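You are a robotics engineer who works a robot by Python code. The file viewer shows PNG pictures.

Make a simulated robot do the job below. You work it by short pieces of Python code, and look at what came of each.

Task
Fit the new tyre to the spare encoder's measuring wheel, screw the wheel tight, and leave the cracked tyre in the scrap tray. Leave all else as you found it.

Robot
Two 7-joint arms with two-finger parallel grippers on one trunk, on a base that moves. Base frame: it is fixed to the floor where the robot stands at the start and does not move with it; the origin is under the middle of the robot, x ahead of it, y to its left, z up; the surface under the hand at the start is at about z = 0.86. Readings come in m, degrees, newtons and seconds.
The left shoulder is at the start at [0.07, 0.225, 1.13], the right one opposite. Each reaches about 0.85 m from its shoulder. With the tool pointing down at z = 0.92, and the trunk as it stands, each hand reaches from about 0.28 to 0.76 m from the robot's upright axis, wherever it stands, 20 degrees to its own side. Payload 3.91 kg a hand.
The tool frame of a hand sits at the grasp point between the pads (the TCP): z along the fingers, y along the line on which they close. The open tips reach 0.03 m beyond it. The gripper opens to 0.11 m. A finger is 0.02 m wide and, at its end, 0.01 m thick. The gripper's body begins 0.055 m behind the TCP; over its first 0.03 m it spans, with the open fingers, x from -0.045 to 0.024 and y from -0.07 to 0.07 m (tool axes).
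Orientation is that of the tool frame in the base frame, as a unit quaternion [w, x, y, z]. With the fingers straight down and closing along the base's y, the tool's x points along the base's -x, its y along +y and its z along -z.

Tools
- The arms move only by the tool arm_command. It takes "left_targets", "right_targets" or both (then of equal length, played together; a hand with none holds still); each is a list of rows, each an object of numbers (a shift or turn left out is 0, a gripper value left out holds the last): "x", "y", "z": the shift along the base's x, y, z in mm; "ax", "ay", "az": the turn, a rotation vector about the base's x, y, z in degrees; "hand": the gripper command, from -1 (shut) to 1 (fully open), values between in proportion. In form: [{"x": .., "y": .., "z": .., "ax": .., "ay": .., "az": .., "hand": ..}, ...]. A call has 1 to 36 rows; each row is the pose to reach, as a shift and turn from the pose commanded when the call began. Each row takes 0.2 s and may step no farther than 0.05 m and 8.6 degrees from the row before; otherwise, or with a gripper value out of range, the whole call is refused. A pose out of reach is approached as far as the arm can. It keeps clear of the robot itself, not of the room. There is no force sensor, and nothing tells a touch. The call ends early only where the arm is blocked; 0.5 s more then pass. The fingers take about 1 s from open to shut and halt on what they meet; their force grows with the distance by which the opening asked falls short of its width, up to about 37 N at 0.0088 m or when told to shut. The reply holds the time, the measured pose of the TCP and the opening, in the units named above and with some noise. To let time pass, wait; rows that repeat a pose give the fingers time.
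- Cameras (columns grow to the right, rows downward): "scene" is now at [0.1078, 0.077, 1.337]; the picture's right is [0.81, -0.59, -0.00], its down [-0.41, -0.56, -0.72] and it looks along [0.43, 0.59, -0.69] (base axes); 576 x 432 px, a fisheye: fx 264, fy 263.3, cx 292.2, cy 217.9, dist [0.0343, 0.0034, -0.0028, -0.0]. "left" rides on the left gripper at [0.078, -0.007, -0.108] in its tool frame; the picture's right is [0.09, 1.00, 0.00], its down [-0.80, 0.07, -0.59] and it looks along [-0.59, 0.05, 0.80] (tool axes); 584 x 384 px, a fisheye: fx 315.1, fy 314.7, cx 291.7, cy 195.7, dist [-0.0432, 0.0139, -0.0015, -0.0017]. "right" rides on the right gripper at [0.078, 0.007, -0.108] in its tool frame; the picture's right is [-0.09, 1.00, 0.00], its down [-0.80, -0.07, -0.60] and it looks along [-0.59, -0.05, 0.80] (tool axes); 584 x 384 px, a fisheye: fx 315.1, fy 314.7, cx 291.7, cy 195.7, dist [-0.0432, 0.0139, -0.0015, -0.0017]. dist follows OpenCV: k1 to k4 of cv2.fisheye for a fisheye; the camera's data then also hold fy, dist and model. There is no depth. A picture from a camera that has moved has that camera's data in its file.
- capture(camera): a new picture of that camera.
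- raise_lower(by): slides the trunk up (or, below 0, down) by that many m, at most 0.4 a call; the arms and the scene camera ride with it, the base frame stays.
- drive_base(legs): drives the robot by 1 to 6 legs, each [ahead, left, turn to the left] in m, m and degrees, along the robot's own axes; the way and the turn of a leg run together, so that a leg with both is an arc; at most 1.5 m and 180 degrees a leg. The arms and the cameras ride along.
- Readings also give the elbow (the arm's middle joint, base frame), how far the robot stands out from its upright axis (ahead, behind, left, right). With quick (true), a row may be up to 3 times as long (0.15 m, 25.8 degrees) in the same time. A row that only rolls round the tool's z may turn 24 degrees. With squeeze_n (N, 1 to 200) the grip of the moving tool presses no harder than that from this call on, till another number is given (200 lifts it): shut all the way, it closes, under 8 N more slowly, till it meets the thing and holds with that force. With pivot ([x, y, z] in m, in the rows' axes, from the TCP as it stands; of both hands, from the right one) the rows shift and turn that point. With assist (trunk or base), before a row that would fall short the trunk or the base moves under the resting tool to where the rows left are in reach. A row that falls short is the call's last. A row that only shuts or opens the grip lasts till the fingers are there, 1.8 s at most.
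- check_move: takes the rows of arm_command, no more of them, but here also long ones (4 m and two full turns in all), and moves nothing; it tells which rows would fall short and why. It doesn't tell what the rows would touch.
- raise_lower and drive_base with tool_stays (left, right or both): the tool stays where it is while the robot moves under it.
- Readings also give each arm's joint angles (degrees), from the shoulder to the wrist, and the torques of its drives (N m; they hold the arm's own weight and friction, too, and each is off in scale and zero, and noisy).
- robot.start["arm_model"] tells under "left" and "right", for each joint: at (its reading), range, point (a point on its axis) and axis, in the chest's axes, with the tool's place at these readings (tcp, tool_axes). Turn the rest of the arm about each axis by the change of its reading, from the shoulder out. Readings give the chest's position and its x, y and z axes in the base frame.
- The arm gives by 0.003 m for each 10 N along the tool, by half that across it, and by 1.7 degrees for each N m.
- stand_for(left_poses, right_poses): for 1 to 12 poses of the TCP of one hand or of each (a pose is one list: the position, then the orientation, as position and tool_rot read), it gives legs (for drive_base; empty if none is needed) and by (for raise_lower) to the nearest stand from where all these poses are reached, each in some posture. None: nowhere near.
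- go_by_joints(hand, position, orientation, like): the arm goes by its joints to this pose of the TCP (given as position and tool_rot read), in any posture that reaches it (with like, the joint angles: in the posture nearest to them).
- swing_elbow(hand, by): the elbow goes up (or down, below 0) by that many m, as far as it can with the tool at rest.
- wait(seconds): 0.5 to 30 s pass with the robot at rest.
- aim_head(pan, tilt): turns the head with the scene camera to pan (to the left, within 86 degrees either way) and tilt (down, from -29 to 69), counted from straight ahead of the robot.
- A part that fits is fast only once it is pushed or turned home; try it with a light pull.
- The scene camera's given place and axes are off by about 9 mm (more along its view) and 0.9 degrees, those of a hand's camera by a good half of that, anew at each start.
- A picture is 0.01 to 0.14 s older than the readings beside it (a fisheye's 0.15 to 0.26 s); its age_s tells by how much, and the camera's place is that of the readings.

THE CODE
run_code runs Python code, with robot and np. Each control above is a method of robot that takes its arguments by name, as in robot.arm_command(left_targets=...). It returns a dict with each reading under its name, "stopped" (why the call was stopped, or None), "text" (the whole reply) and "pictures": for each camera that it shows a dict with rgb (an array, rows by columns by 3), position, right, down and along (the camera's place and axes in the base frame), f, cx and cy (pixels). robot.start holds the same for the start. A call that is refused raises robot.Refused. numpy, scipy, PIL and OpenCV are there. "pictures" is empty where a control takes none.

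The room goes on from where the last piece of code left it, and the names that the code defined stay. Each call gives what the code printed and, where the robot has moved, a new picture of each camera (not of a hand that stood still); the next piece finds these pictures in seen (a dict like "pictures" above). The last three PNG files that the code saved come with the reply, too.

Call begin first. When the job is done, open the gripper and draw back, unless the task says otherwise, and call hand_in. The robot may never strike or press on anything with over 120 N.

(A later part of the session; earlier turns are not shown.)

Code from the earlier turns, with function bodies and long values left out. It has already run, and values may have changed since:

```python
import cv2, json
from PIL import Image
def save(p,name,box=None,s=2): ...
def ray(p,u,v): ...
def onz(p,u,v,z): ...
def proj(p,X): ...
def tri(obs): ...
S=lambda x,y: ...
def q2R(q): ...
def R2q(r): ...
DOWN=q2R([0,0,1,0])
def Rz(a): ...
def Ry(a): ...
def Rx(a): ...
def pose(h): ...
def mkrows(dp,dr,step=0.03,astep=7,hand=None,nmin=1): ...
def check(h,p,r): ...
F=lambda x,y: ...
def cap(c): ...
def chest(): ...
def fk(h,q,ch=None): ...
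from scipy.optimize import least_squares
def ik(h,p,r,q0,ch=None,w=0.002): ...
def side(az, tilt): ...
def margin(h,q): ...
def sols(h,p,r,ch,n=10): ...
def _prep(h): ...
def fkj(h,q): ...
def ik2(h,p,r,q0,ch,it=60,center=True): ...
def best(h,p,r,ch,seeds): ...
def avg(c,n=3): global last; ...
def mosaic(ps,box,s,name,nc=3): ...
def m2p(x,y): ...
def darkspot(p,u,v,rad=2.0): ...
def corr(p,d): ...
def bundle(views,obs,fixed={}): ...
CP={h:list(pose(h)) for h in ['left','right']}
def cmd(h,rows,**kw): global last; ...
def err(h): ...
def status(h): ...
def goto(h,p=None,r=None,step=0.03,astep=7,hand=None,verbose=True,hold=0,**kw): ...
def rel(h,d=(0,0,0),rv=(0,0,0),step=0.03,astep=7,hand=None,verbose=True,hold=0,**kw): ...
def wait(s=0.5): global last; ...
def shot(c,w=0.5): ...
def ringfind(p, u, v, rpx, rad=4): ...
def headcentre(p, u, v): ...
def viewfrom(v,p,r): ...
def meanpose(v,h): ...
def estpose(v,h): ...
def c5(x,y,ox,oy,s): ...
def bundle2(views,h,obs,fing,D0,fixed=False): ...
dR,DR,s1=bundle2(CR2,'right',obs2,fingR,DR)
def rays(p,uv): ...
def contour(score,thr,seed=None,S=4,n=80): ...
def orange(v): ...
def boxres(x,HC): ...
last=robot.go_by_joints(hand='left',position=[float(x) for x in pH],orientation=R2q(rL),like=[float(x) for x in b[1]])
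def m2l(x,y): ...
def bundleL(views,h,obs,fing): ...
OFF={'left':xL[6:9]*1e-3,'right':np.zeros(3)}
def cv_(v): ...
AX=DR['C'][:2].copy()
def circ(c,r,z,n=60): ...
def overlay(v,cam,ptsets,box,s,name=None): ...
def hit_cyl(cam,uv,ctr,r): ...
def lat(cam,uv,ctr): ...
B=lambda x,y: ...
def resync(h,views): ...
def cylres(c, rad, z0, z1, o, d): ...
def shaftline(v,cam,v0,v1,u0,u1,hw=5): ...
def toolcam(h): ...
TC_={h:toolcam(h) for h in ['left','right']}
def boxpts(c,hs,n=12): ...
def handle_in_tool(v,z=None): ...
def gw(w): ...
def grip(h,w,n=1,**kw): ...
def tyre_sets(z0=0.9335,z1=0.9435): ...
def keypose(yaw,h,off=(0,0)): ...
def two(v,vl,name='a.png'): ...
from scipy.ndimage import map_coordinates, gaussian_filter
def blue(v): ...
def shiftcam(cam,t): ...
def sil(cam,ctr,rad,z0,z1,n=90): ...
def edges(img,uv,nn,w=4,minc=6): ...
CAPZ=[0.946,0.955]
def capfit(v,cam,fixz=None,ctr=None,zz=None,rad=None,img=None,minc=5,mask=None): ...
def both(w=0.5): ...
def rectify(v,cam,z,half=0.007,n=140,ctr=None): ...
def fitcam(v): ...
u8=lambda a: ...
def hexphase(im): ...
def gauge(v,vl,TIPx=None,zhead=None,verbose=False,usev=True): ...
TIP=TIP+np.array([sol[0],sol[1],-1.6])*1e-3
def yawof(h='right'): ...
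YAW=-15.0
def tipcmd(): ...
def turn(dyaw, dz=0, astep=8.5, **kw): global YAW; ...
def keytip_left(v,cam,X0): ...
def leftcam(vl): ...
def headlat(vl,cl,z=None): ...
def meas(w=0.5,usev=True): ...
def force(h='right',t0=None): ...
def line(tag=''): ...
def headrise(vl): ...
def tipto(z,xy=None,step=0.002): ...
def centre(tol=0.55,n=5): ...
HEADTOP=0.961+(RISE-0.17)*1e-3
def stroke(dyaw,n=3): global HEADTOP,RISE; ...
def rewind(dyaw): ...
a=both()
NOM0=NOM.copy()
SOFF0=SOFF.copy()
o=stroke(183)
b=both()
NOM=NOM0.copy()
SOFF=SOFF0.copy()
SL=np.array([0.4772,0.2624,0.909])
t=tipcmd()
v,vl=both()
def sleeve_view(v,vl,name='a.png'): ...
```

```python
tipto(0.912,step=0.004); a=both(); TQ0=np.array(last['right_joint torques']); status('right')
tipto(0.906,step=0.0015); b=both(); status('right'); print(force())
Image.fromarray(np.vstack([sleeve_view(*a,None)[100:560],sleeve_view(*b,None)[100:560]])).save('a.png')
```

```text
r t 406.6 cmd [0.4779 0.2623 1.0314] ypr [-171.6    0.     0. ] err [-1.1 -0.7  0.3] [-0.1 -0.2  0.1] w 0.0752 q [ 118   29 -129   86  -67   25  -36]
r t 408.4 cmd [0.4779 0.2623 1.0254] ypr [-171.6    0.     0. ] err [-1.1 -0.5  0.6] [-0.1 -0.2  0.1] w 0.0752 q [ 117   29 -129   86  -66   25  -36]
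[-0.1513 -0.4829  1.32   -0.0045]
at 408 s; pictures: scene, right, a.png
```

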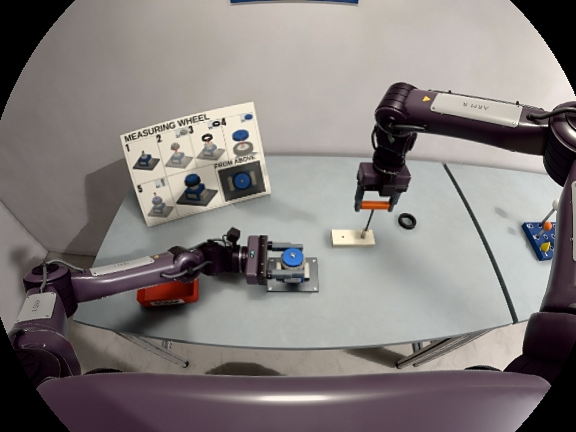

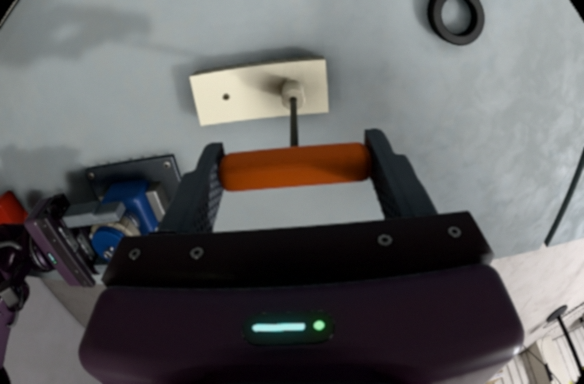

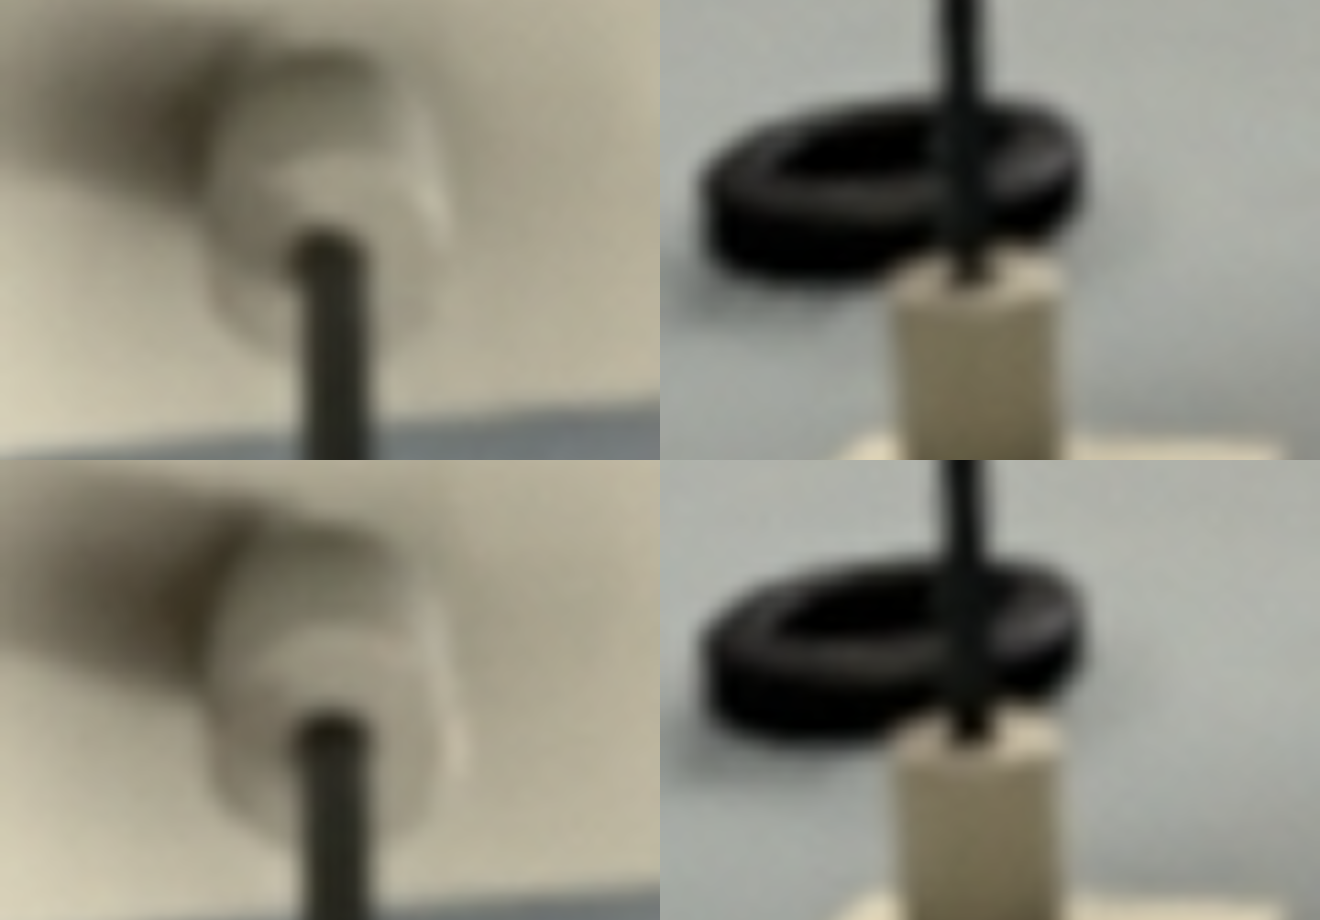

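```python
ok=True
for z in [0.901,0.893,0.886,0.882]:
    tipto(z,step=0.002); status('right'); f=force(); print(f)
    if err('right')[0][2]>2.5 or f[2]<-8: ok=False; break
if ok:
    grip('right',0.080); grip('right',0.11); v=shot('right'); print(handle_in_tool(v,15))
    rel('right',(0,0,0.07),step=0.02)
```

```text
r t 409.1 cmd [0.4779 0.2623 1.0204] ypr [-171.6    0.     0. ] err [-0.4 -0.5  0.5] [ 0.  -0.1  0.1] w 0.0752 q [ 116   29 -129   85  -66   24  -36]
[ 0.5446 -0.665  -0.0195 -0.0681]
r t 410.4 cmd [0.4779 0.2623 1.0124] ypr [-171.6    0.     0. ] err [ 0.3 -0.4  0.2] [-0.1 -0.1  0.2] w 0.0752 q [ 114   30 -126   84  -68   22  -37]
[ 0.6254 -0.5154  0.2582 -0.065 ]
r t 411.6 cmd [0.4779 0.2623 1.0054] ypr [-171.6    0.     0. ] err [-0.5 -1.1 -1.2] [ 0.  -0.1  0.1] w 0.0752 q [ 113   30 -127   84  -67   22  -37]
[ 0.569  -1.2659  0.2912 -0.0591]
r t 412.6 cmd [0.4779 0.2623 1.0014] ypr [-171.6    0.     0. ] err [ 1.1 -0.3 -0.4] [-0.1 -0.1  0.1] w 0.0752 q [ 112   30 -127   84  -67   21  -37]
[ 0.878  -0.0867 -0.129   0.0149]
(array([ 1.521 , -1.0468,  0.4881, 15.    ]), np.float64(0.19598326538822625))
r t 416.1 cmd [0.4779 0.2623 1.0714] ypr [-171.6    0.     0. ] err [ 0.  -0.  -2.2] [0.  0.  0.2] w 0.11 q [ 119   30 -124   84  -74   27  -39]
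at 416 s; pictures: scene, right
```

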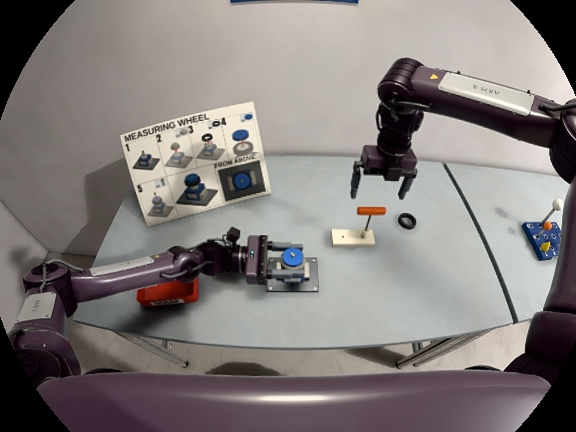

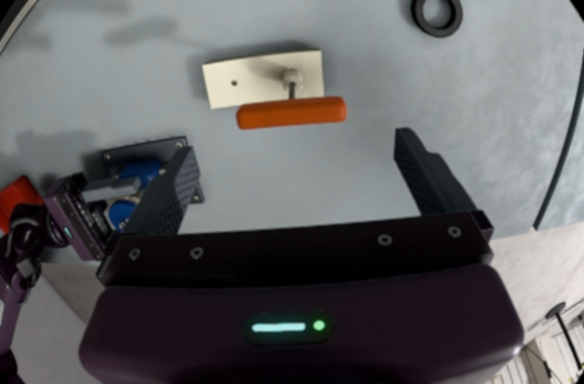

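```python
vlHold=shot('left',0)
grip('left',0.075)
rC=side(-80,0)
pCap=np.array([AX[0],AX[1],0.9572])-OFF['left']-rC.apply([0,0,0.008])
goto('left',pCap+[0,0,0.002],rC,step=0.008)
goto('left',pCap,rC)
goto('right',[0.40,0.33,1.09],Rz(-220)*DOWN)
goto('right',[0.343,0.40,1.05],Rz(-260)*DOWN)
v,vl=both()
def cap_in_left(vl):
    cl=cv_(vl); t,_,q=capfit(vl,cl); p,r=estpose(vl,'left')
    return r.inv().apply(np.r_[AX,CAPZ[1]]-(p+OFF['left']+t))*1e3,q
print(cap_in_left(vl))
save(v,'a.png',(192,60,412,230),5); save(vl,'b.png',(192,110,392,240),5)
```

```text
code59:6: UserWarning: Gimbal lock detected. Setting third angle to zero since it is not possible to uniquely determine all angles.
  goto('left',pCap+[0,0,0.002],rC,step=0.008)
l t 417.9 cmd [0.3365 0.4518 0.9581] ypr [100.  90.   0.] err [-1.   0.2 -0.4] [0.1 0.1 0.3] w 0.0748 q [  50   48  -90   94    1   44 -130]
code59:7: UserWarning: Gimbal lock detected. Setting third angle to zero since it is not possible to uniquely determine all angles.
  goto('left',pCap,rC)
l t 418.4 cmd [0.3365 0.4518 0.9561] ypr [100.  90.   0.] err [-1.  -2.4 -0.1] [-0.1  0.1  0. ] w 0.0748 q [  50   48  -90   93    1   44 -130]
r t 420.2 cmd [0.4  0.33 1.09] ypr [140.   0.   0.] err [-1.2 -0.3 -1. ] [-0.1 -0.2 -0.1] w 0.11 q [ 124   27 -120  101  -72   27   29]
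r t 421.9 cmd [0.343 0.4   1.05 ] ypr [100.   0.   0.] err [-3.   1.5 -0.8] [-0.3  0.1  0.3] w 0.11 q [ 116   19 -113  104  -71   21   83]
(array([-2.6237, -1.0259,  9.4013]), np.float64(0.105734431875866))
at 422 s; pictures: scene, right, left, a.png, b.png
```

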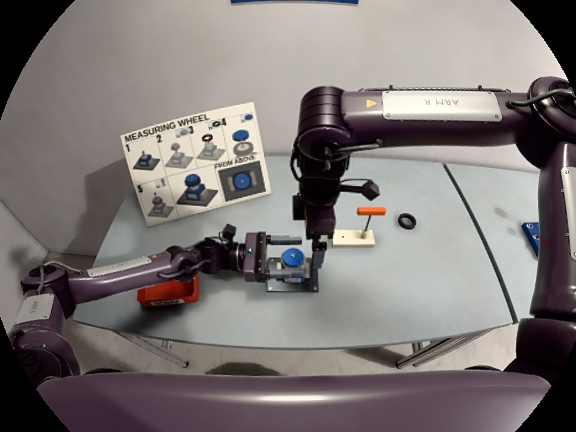

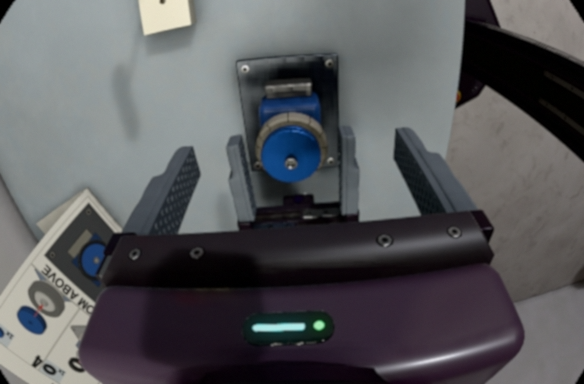

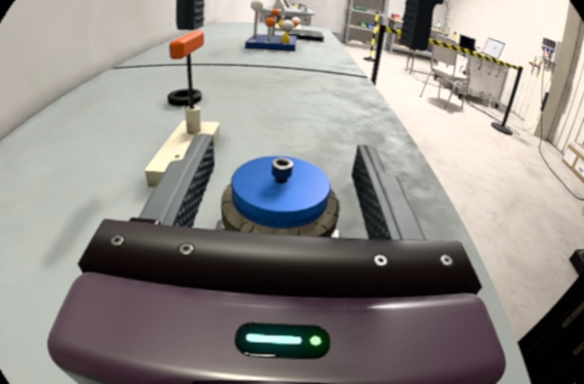

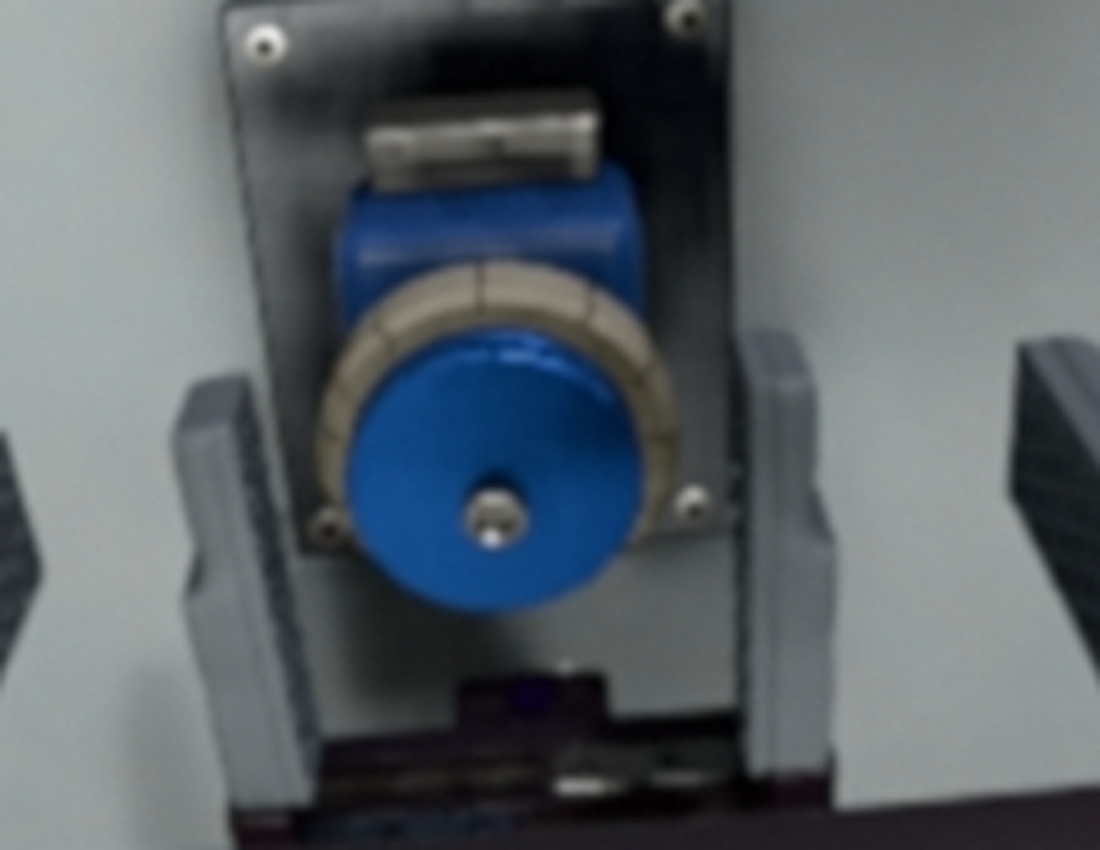

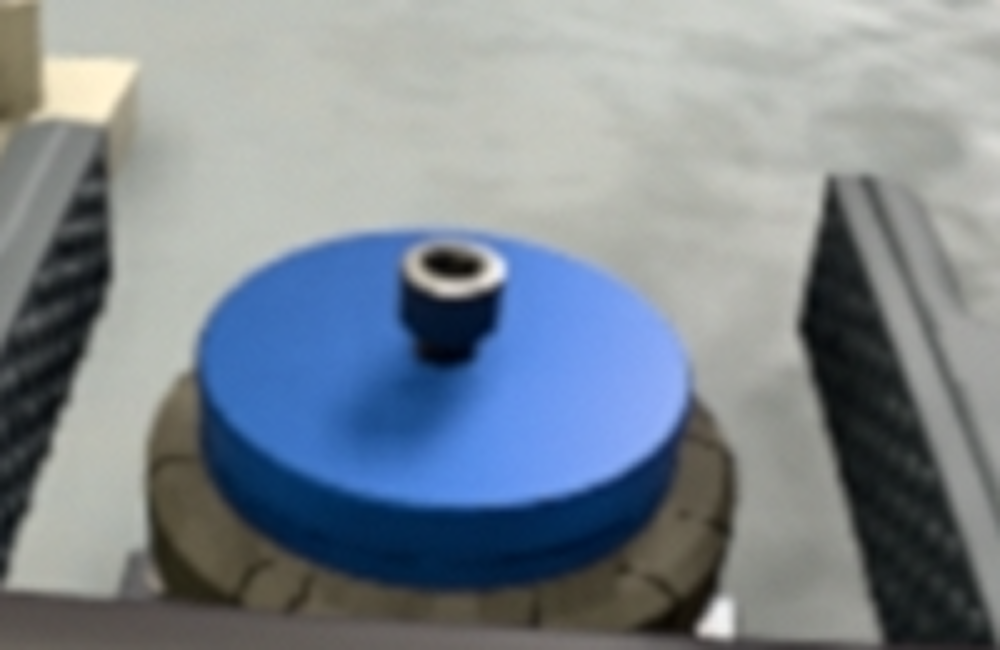

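```python
import warnings; warnings.filterwarnings('ignore')
for i in range(4):
    x,q=cap_in_left(vl); print(x)
    if abs(x[1])<0.45: break
    rel('left',rC.apply([0,x[1]*0.7e-3,0]),verbose=False); vl=shot('left')
grip('left',0.052); grip('left',0.043); print(last['left_gripper_width']); grip('left',0.0); status('left')
a=both(); print(cap_in_left(a[1])); CAPGRIP=a; pCapCmd=CP['left'][0].copy(); TL0=np.array(last['left_joint torques'])
rel('left',(0,0,0.003),step=0.001); b=both(); print(np.array(last['left_joint torques'])-TL0)
rel('left',(0,0,0.004),step=0.001); c=both(); print(np.array(last['left_joint torques'])-TL0)
mosaic([a[0],b[0],c[0]],(232,100,352,200),4,'a.png'); mosaic([a[1],b[1],c[1]],(212,130,352,240),3.5,'b.png')
```

```text
[-2.6237 -1.0259  9.4013]
[-1.7661  0.3694  9.4232]
0.0474
l t 425.7 cmd [0.3372 0.452  0.9561] ypr [100.  90.   0.] err [-0.4 -0.3  0.2] [-0.1  0.1 -0.1] w 0.0471 q [  50   48  -90   93    1   45 -130]
(array([-2.1692, -0.0745,  8.9404]), np.float64(0.16689003687676734))
l t 427.2 cmd [0.3372 0.452  0.9591] ypr [100.  90.   0.] err [ 0.5  0.1 -0.6] [-0.1  0.2 -0. ] w 0.0471 q [  50   48  -90   93    1   44 -129]
[ 0.87 -0.02  1.03  0.8   0.42  0.43 -0.02]
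l t 428.7 cmd [0.3372 0.452  0.9631] ypr [100.  90.   0.] err [ 0.7 -1.  -0.3] [-0.1  0.2 -0. ] w 0.0471 q [  50   48  -90   94    0   44 -129]
[ 0.85 -0.32  1.05  0.88  0.46  0.46 -0.02]
at 429 s; pictures: scene, left, a.png, b.png
```

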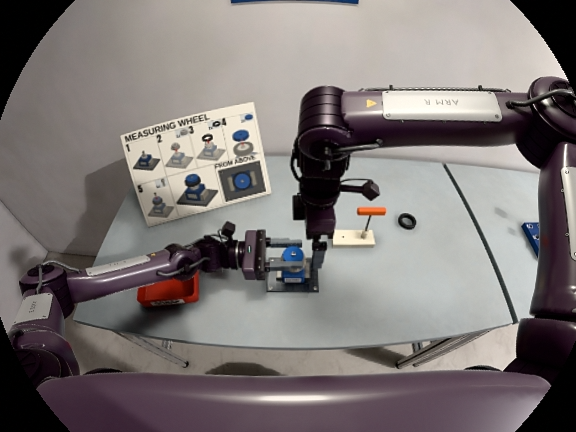

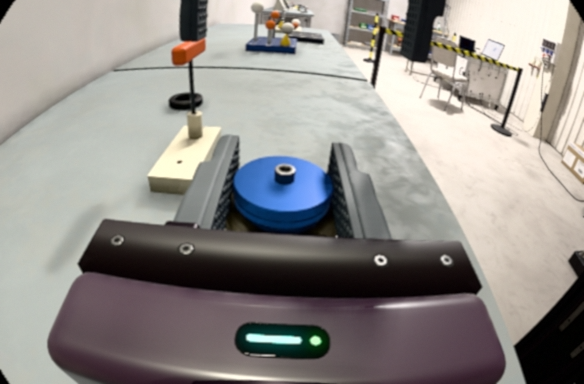

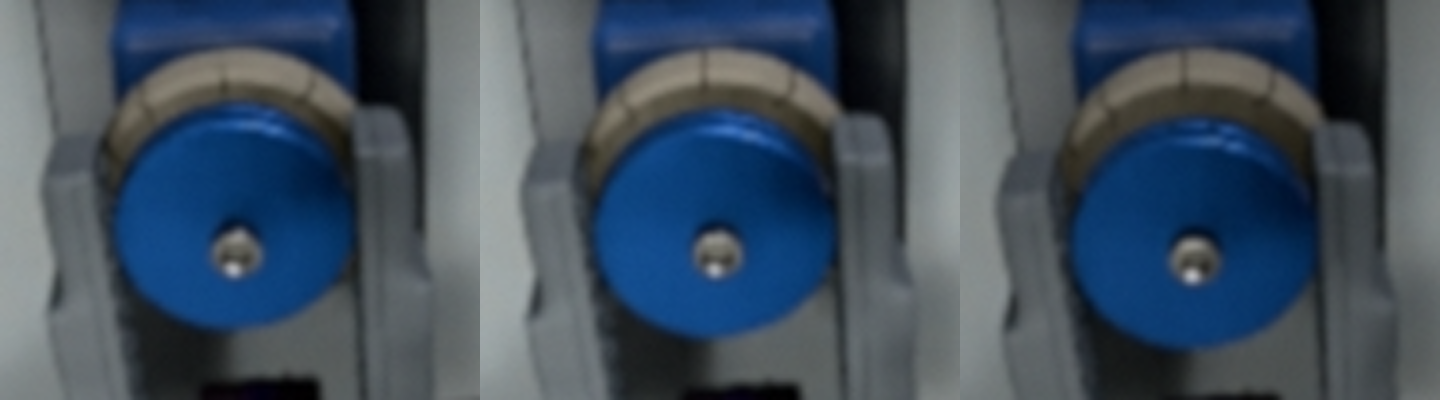

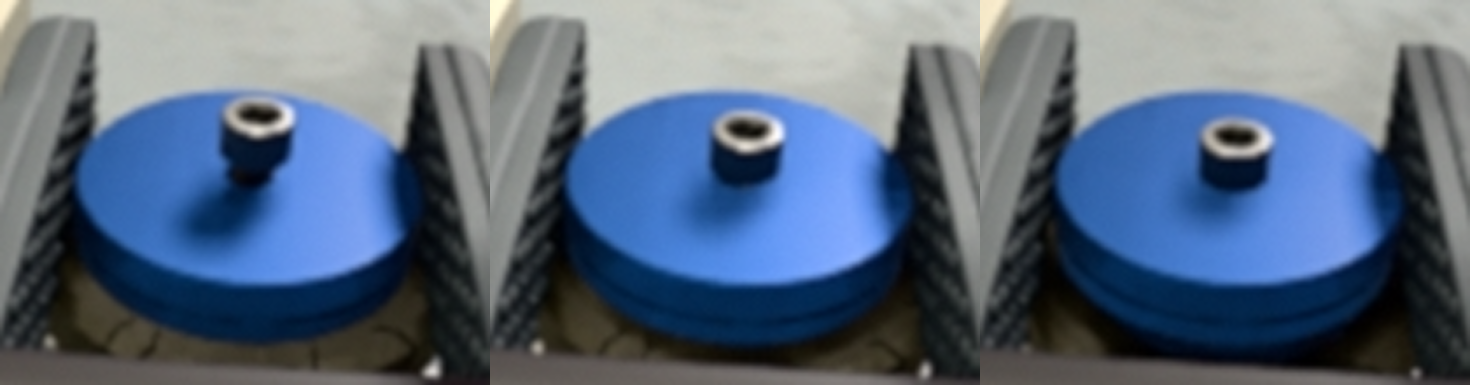

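```python
rel('left',(0,0,0.008),step=0.002); a=both()
rel('left',(0,0,0.016),step=0.003); b=both()
mosaic([a[0],b[0]],(212,90,372,230),4.5,'a.png',2); mosaic([a[1],b[1]],(212,130,352,240),5,'b.png',2)
```

```text
l t 430.5 cmd [0.3372 0.452  0.9711] ypr [100.  90.   0.] err [-0.7  0.2  0.9] [-0.1  0.2 -0. ] w 0.0471 q [  51   49  -89   95    0   44 -129]
l t 432.4 cmd [0.3372 0.452  0.9871] ypr [100.  90.   0.] err [-1.9  0.5 -0.4] [-0.1  0.1  0.1] w 0.0471 q [  52   51  -88   98    0   42 -128]
at 433 s; pictures: scene, left, a.png, b.png
```

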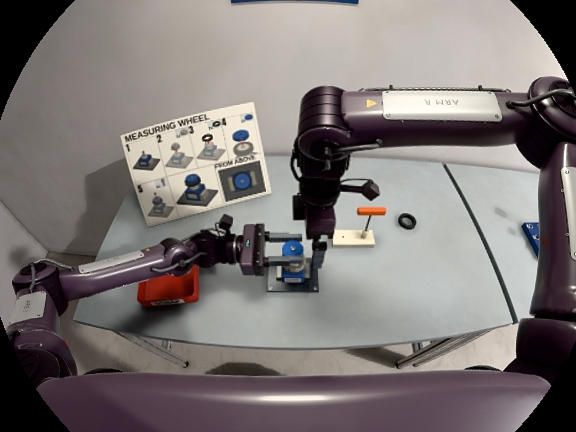

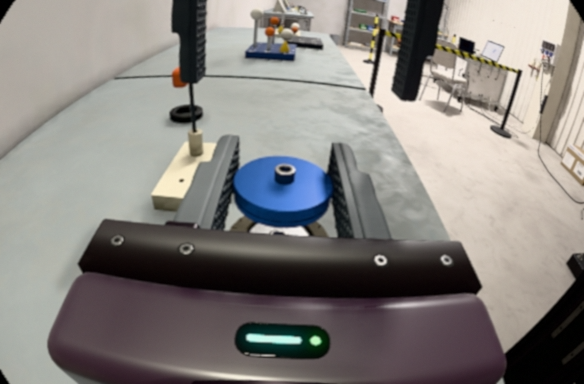

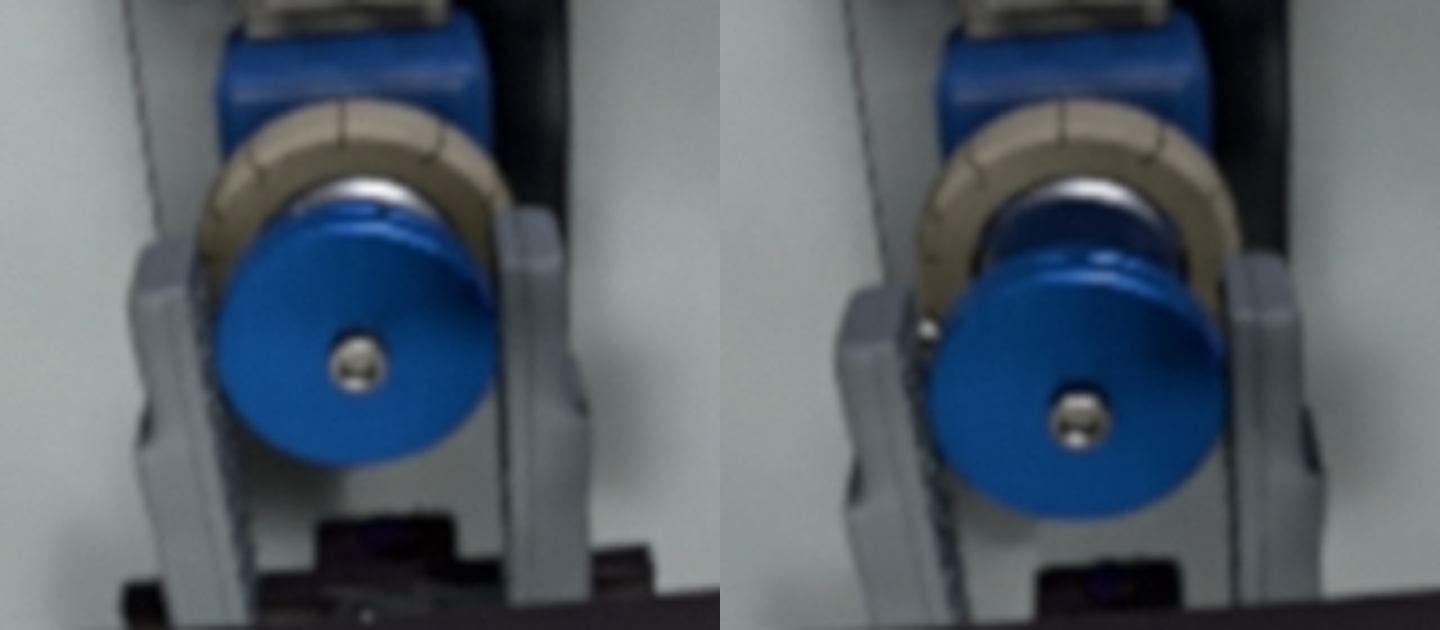

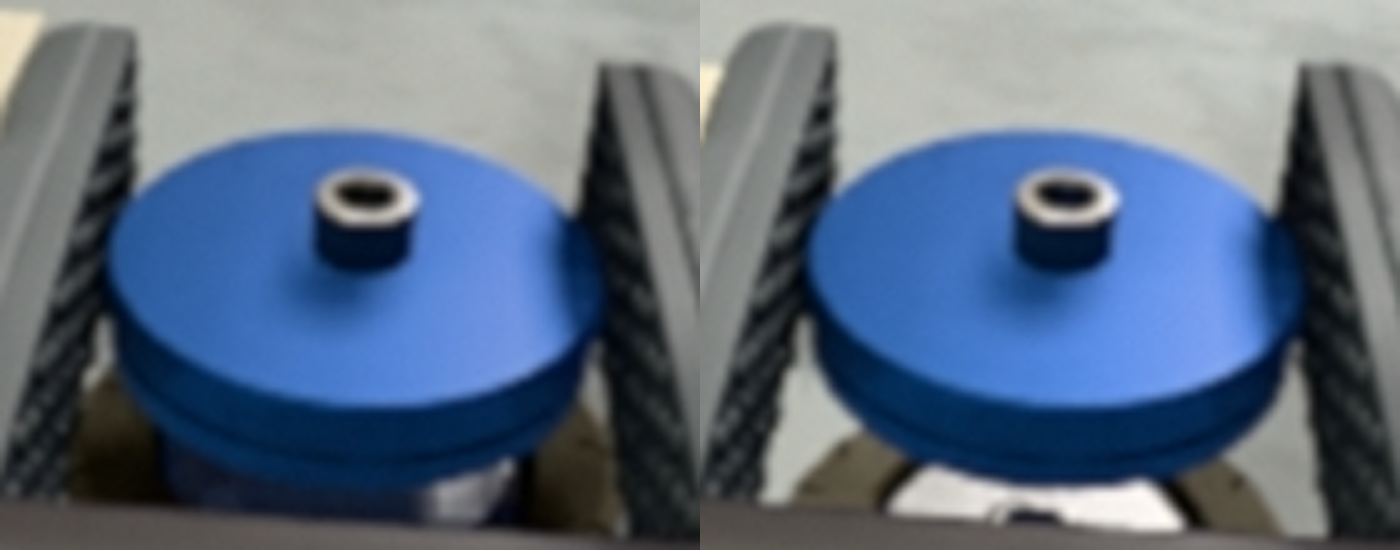

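```python
rel('left',rC.apply([0,0,-0.11]),step=0.012)
rel('left',(0,0,-0.028),step=0.008)
goto('right',[AX[0],AX[1],1.01],Rz(-260)*DOWN,step=0.02)
v,vl=both()
save(v,'a.png',(232,70,352,190),7); save(vl,'b.png',(222,70,362,190),7)
```

```text
l t 436.0 cmd [0.3181 0.5603 0.9871] ypr [100.  90.   0.] err [ 1.1 -0.6  0.2] [-0.1  0.2 -0. ] w 0.0471 q [  51   63  -88   97   -1   56 -128]
l t 437.3 cmd [0.3181 0.5603 0.9591] ypr [100.  90.   0.] err [-0.1 -1.3 -0. ] [-0.3  0.3 -0.2] w 0.0471 q [  49   60  -89   92    0   58 -130]
r t 438.5 cmd [0.3389 0.4436 1.01  ] ypr [100.   0.   0.] err [-2.4  0.5  0.8] [-0.2  0.1  0.4] w 0.11 q [ 112   11 -114   98  -67   18   85]
at 439 s; pictures: scene, right, left, a.png, b.png
```

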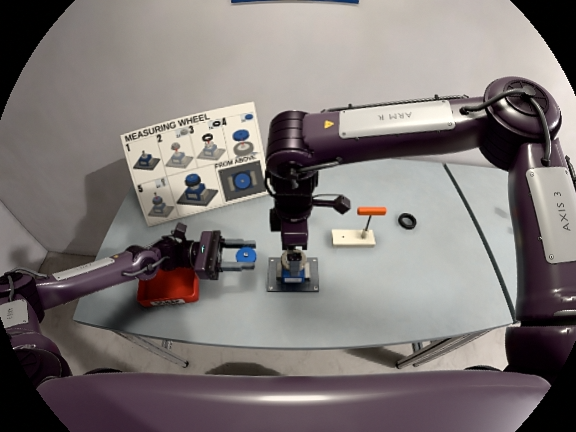

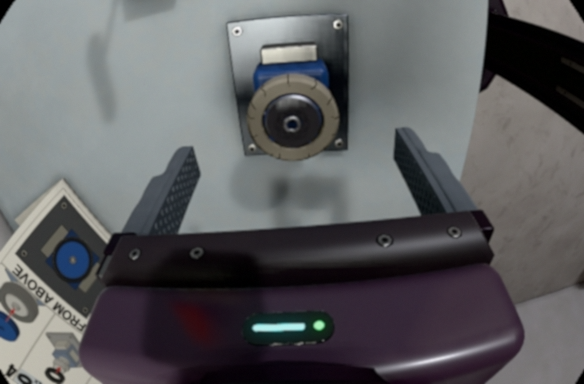

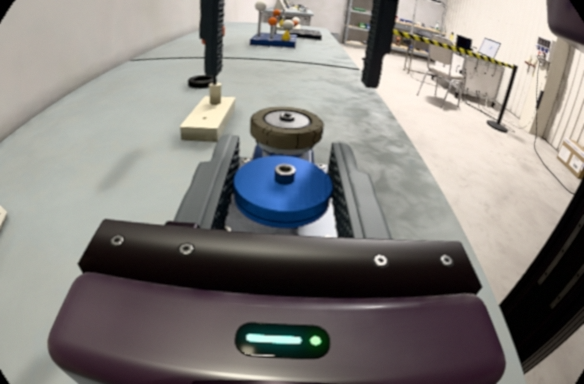

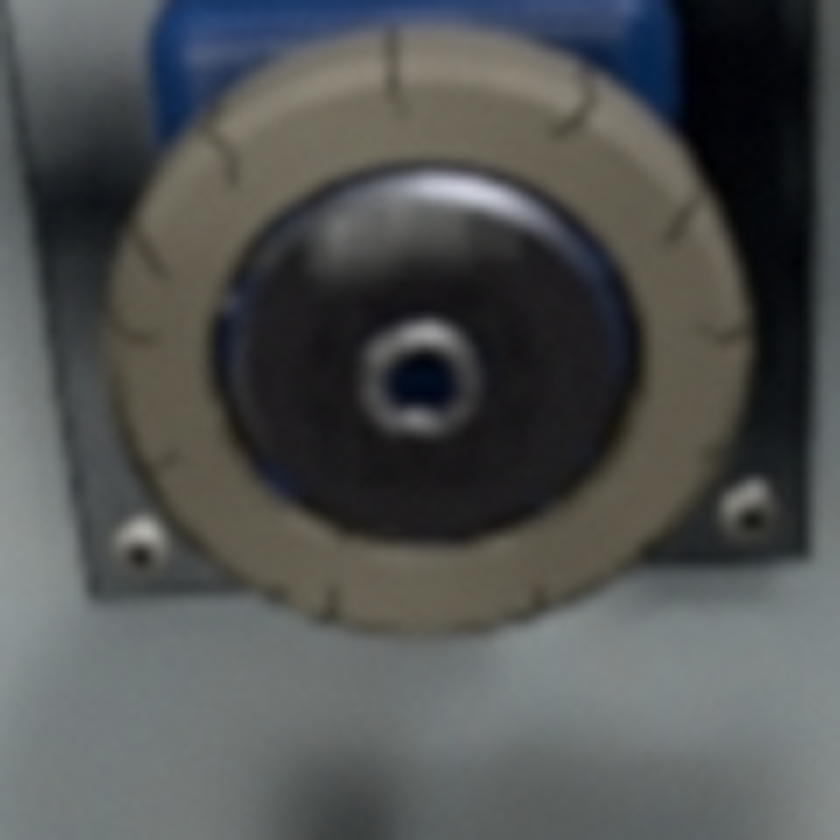

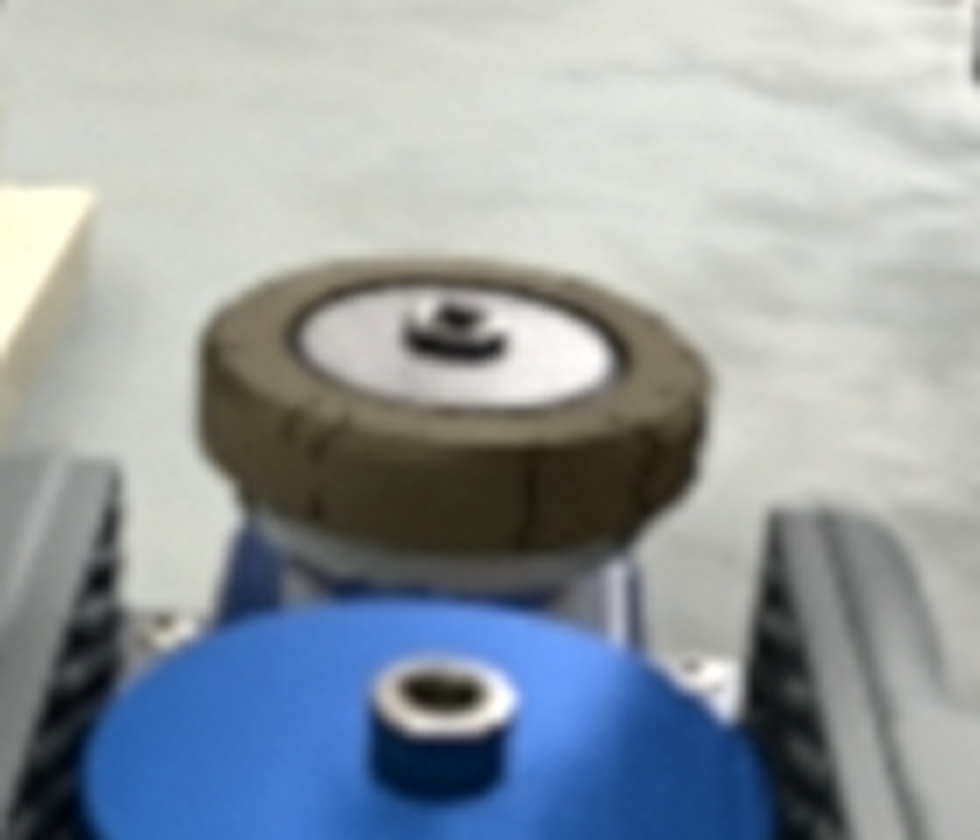

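```python
def circfit(v,cam,ctr,rad,z,img,sign=1,minc=3,mask=None,freer=True,ws=(7,3,2)):
    x=np.array([ctr[0]*1e3,ctr[1]*1e3,rad*1e3])
    a=np.linspace(0,2*np.pi,120,endpoint=False); U=np.stack([np.cos(a),np.sin(a)],1)
    pts=lambda x,U:np.c_[(x[:2]+x[2]*U)*1e-3,np.full(len(U),z)]
    for w in ws:
        uv=proj(cam,pts(x,U)); t=np.roll(uv,-1,0)-np.roll(uv,1,0); nn=np.stack([t[:,1],-t[:,0]],1); nn/=np.linalg.norm(nn,axis=1)[:,None]
        if np.sum(nn*(uv-uv.mean(0)))<0: nn=-nn
        m,ok=edges(img*sign,uv,nn,w,minc)
        if mask is not None: ok&=mask(uv,U)
        s=least_squares(lambda y:np.r_[np.sum((proj(cam,pts(y,U[ok]))-m[ok])*nn[ok],1),(y[2]-rad*1e3)*(0.01 if freer else 30)],x,loss='cauchy',f_scale=.3); x=s.x
    return x,int(ok.sum()),round(float(np.median(np.abs(s.fun))),2)
def brown(v): return gaussian_filter(v['rgbf'][...,0]-v['rgbf'][...,2],0.6)
def gray(v): return gaussian_filter(v['rgbf'].mean(2),0.5)
def pnp(v,labs=('A1','A2','B1','B2'),D=None):
    # shift of the camera that fits the plate screws
    D=DR if D is None else D
    c=cv_(v); ob=[]
    for l in labs:
        uv=proj(c,D[l])[0]
        if not(5<uv[0]<578 and 4<uv[1]<215): continue
        uv2,sc=ringfind(v,*uv,3.0,3.5)
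        if sc>10: ob.append((l,np.array(darkspot(v,*uv2,1.0))))
    s=least_squares(lambda x:np.r_[np.concatenate([(proj(shiftcam(c,x*1e-3),D[l])[0]-uv)/0.25 for l,uv in ob]),x/0.7],np.zeros(3),loss='soft_l1')
    return shiftcam(c,s.x*1e-3),s.x,len(ob)
c,t,n=pnp(v); print(t,n)
print('inner',circfit(v,c,AX,0.0198,0.946,brown(v),-1),'shaft',circfit(v,c,AX,0.0053,0.949,gray(v),1,ws=(3,2,2)))
vOpen=v; vlOpen=vl
rT=Rz(-260)*DOWN
goto('right',[AX[0]+0.0003,AX[1]+0.0003,0.975],rT,step=0.012)
goto('right',[AX[0]+0.0003,AX[1]+0.0003,0.9615],rT,step=0.005)
v,vl=both()
def tyre_in_right(v,ztool):
    x,n,q=circfit(v,TC_['right'],(0,0),0.0198,ztool,brown(v),-1); return x,n,q
print(tyre_in_right(v,0.0155))
save(v,'a.png',(182,90,412,230),5); save(vl,'b.png',(192,60,392,190),5)
```

```text
[-0.1585 -0.1476  0.3654] 4
inner (array([338.7769, 441.7193,  18.9302]), 120, 0.23) shaft (array([339.1118, 442.2936,   5.5273]), 120, 0.21)
r t 439.9 cmd [0.3392 0.4439 0.975 ] ypr [100.   0.   0.] err [ 0.5 -0.6 -0.8] [-0.3  0.2  0.4] w 0.11 q [ 107   10 -116   96  -65   14   85]
r t 440.9 cmd [0.3392 0.4439 0.9615] ypr [100.   0.   0.] err [-0.8  0.4 -1.4] [-0.2  0.1  0.4] w 0.11 q [ 106    9 -117   95  -64   13   84]
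(array([ 2.9348,  1.3619, 18.7051]), 120, 0.28)
at 441 s; pictures: scene, right, a.png, b.png
```

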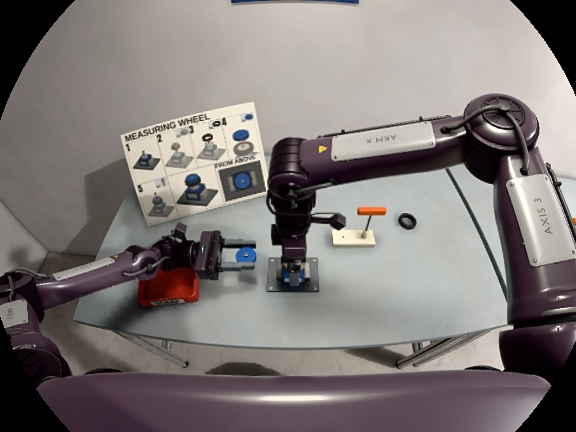

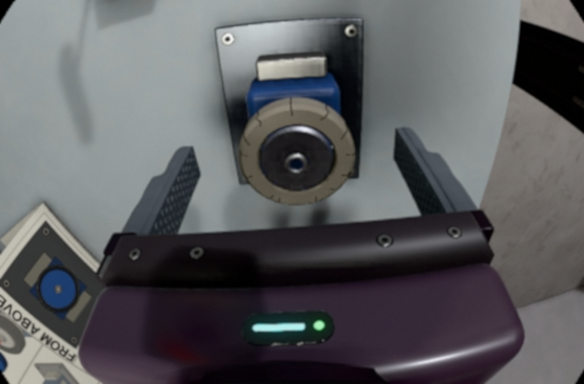

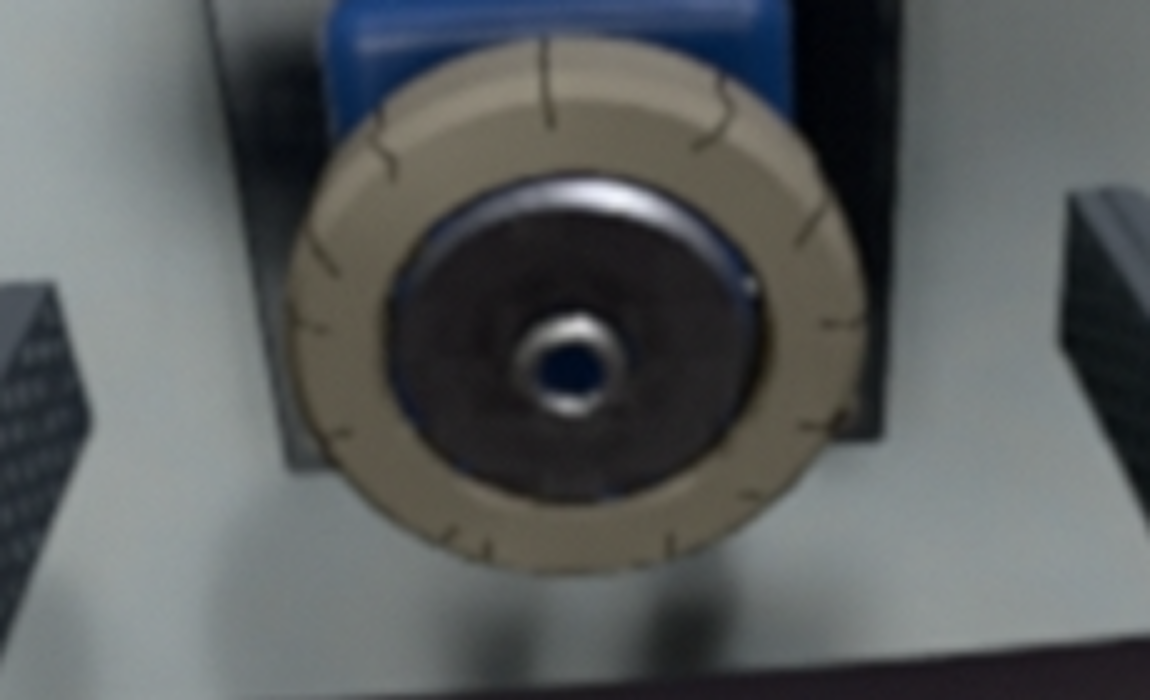

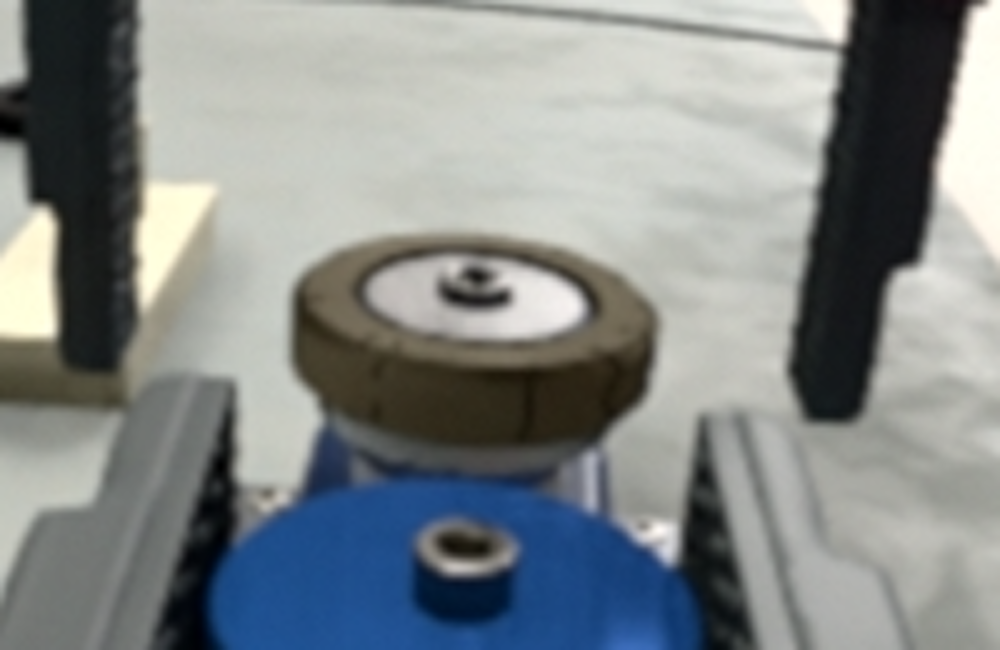

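```python
c,t,n=pnp(v); print(t,n)
cl=cv_(vl)
for z in [0.946,0.944,0.9425]:
    print(z,circfit(v,c,AX,0.019,z,brown(v),-1),circfit(vOpen,pnp(vOpen)[0],AX,0.019,z,brown(vOpen),-1),circfit(vl,cl,AX,0.019,z,gray(vl),1,ws=(3,2,2)))
for z in [0.949,0.947,0.9455]:
    print(z,circfit(v,c,AX,0.0055,z,gray(v),1,ws=(3,2,2)),circfit(v,c,AX,0.003,z,gray(v),-1,ws=(3,2,2)))
ZT=0.9435
for i in range(4):
    x,n,q=tyre_in_right(v,estpose(v,'right')[0][2]-ZT); print(x)
    if abs(x[1])<0.45 and abs(x[0])<1.2: break
    rel('right',rT.apply([x[0]*0.6e-3,x[1]*0.6e-3,0]),verbose=False); v=shot('right')
```

```text
[ 0.482  -0.1411 -0.0618] 3
0.946 (array([339.0171, 441.0265,  18.6555]), 120, 0.27) (array([338.7769, 441.7193,  18.9302]), 120, 0.23) (array([338.3484, 445.4373,  17.2232]), 120, 0.08)
0.944 (array([338.8768, 442.1875,  18.936 ]), 120, 0.27) (array([338.6939, 442.5809,  19.1374]), 120, 0.23) (array([339.1003, 440.6949,  17.5819]), 120, 0.08)
0.9425 (array([338.7716, 443.0582,  19.1463]), 120, 0.27) (array([338.6316, 443.227 ,  19.2927]), 120, 0.23) (array([338.1248, 442.3286,  22.5459]), 79, 0.28)
0.949 (array([339.4177, 441.5059,   5.3485]), 119, 0.18) (array([339.3065, 441.6463,   3.2369]), 120, 0.15)
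0.947 (array([339.2801, 442.7008,   5.4309]), 119, 0.18) (array([339.1685, 442.8435,   3.2871]), 120, 0.16)
0.9455 (array([339.177 , 443.5971,   5.4926]), 119, 0.18) (array([339.0643, 443.7414,   3.3244]), 120, 0.16)
[ 1.7096  1.2838 18.9983]
[ 0.7805  0.5373 18.9697]
[ 0.3729 -0.1442 18.8228]
at 443 s; pictures: scene
```

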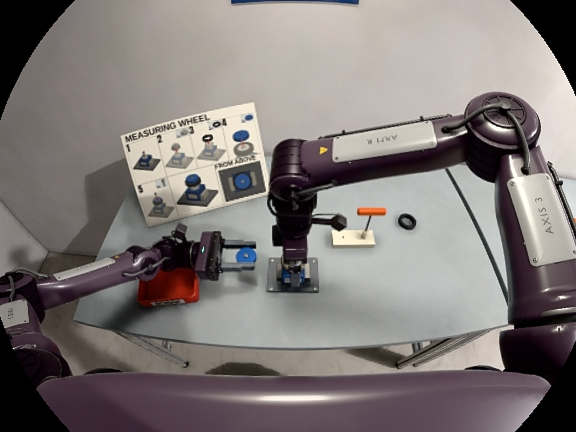

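```python
grip('right',0.064); grip('right',0.055); grip('right',0.0); status('right')
a=both(); OLDGRIP=a; pOldCmd=CP['right'][0].copy(); TQ0=np.array(last['right_joint torques'])
rel('right',(0,0,0.003),step=0.001); b=both(); print(force())
rel('right',(0,0,0.003),step=0.001); c=both(); print(force())
mosaic([a[0],b[0],c[0]],(227,85,367,215),3.5,'a.png'); mosaic([a[1],b[1],c[1]],(237,80,337,170),5,'b.png')
```

```text
r t 446.1 cmd [0.3384 0.4422 0.9615] ypr [100.   0.   0.] err [-1.   0.2 -0.6] [-0.4 -0.1  0.1] w 0.0586 q [ 106    9 -118   96  -64   13   86]
r t 447.5 cmd [0.3384 0.4422 0.9645] ypr [100.   0.   0.] err [-0.7  0.1 -1.1] [-0.4 -0.1  0.1] w 0.0586 q [ 107    9 -118   96  -64   13   86]
[-0.2276  0.0499  2.1162  0.0205]
r t 448.9 cmd [0.3384 0.4422 0.9675] ypr [100.   0.   0.] err [-0.6  0.2 -1.1] [-0.4 -0.1  0.1] w 0.0586 q [ 107    9 -117   96  -64   14   86]
[-0.188   0.0289  1.977   0.0479]
at 449 s; pictures: scene, right, a.png, b.png
```

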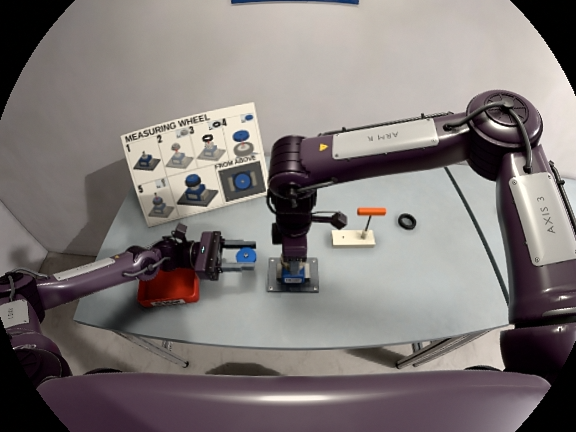

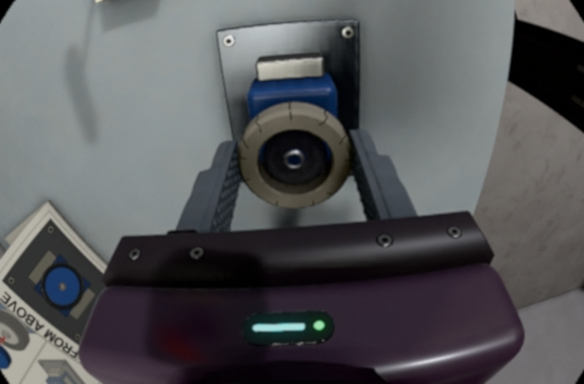

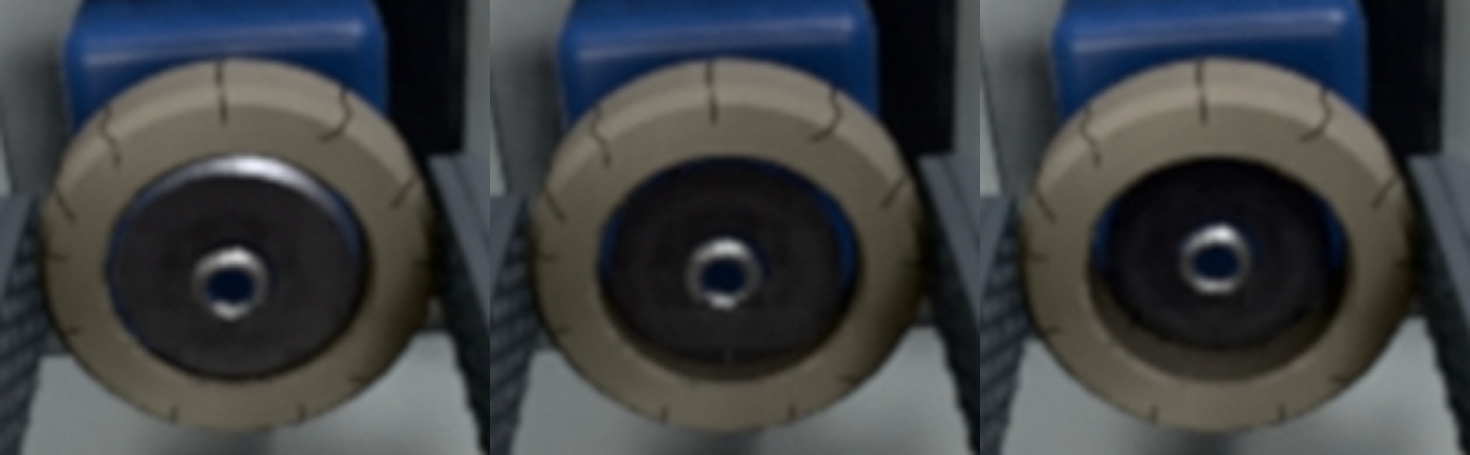

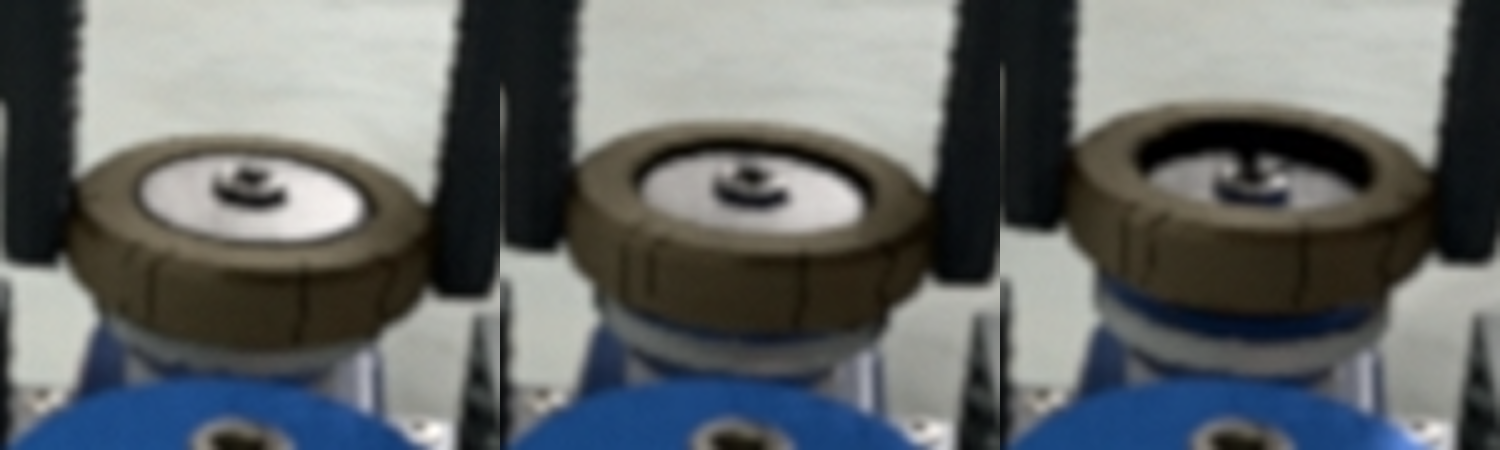

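```python
rel('right',(0,0,0.012),step=0.002); rel('right',(0,0,0.03),step=0.008)
HUBV=both()
ch=chest()
PARK=np.array([0.47,0.45])
print(best('left',np.r_[PARK,0.893],Rz(0)*DOWN,ch,[[15,138,-10,117,-73,45,112],[60,60,-90,100,-20,30,-100],[100,10,-110,70,-70,30,90]])[:2])
print(check('right',np.r_[PARK,0.893],rT))
save(HUBV[0],'a.png',(212,50,372,220),5); save(HUBV[1],'b.png',(222,30,362,170),6)
```

```text
r t 451.4 cmd [0.3384 0.4422 0.9795] ypr [100.   0.   0.] err [-1.6 -0.   0.7] [-0.4 -0.1  0.1] w 0.0586 q [ 108   10 -116   97  -65   15   86]
r t 452.5 cmd [0.3384 0.4422 1.0095] ypr [100.   0.   0.] err [-1. -0. -1.] [-0.3 -0.2 -0. ] w 0.0586 q [ 111   11 -114   98  -68   17   86]
(np.float64(12.865688681269212), array([  87.695 ,  -10.1343, -120.3652,   41.3317,  -67.3756,   20.3571,
        137.0603]))
every row is in reach
at 453 s; pictures: scene, right, a.png, b.png
```

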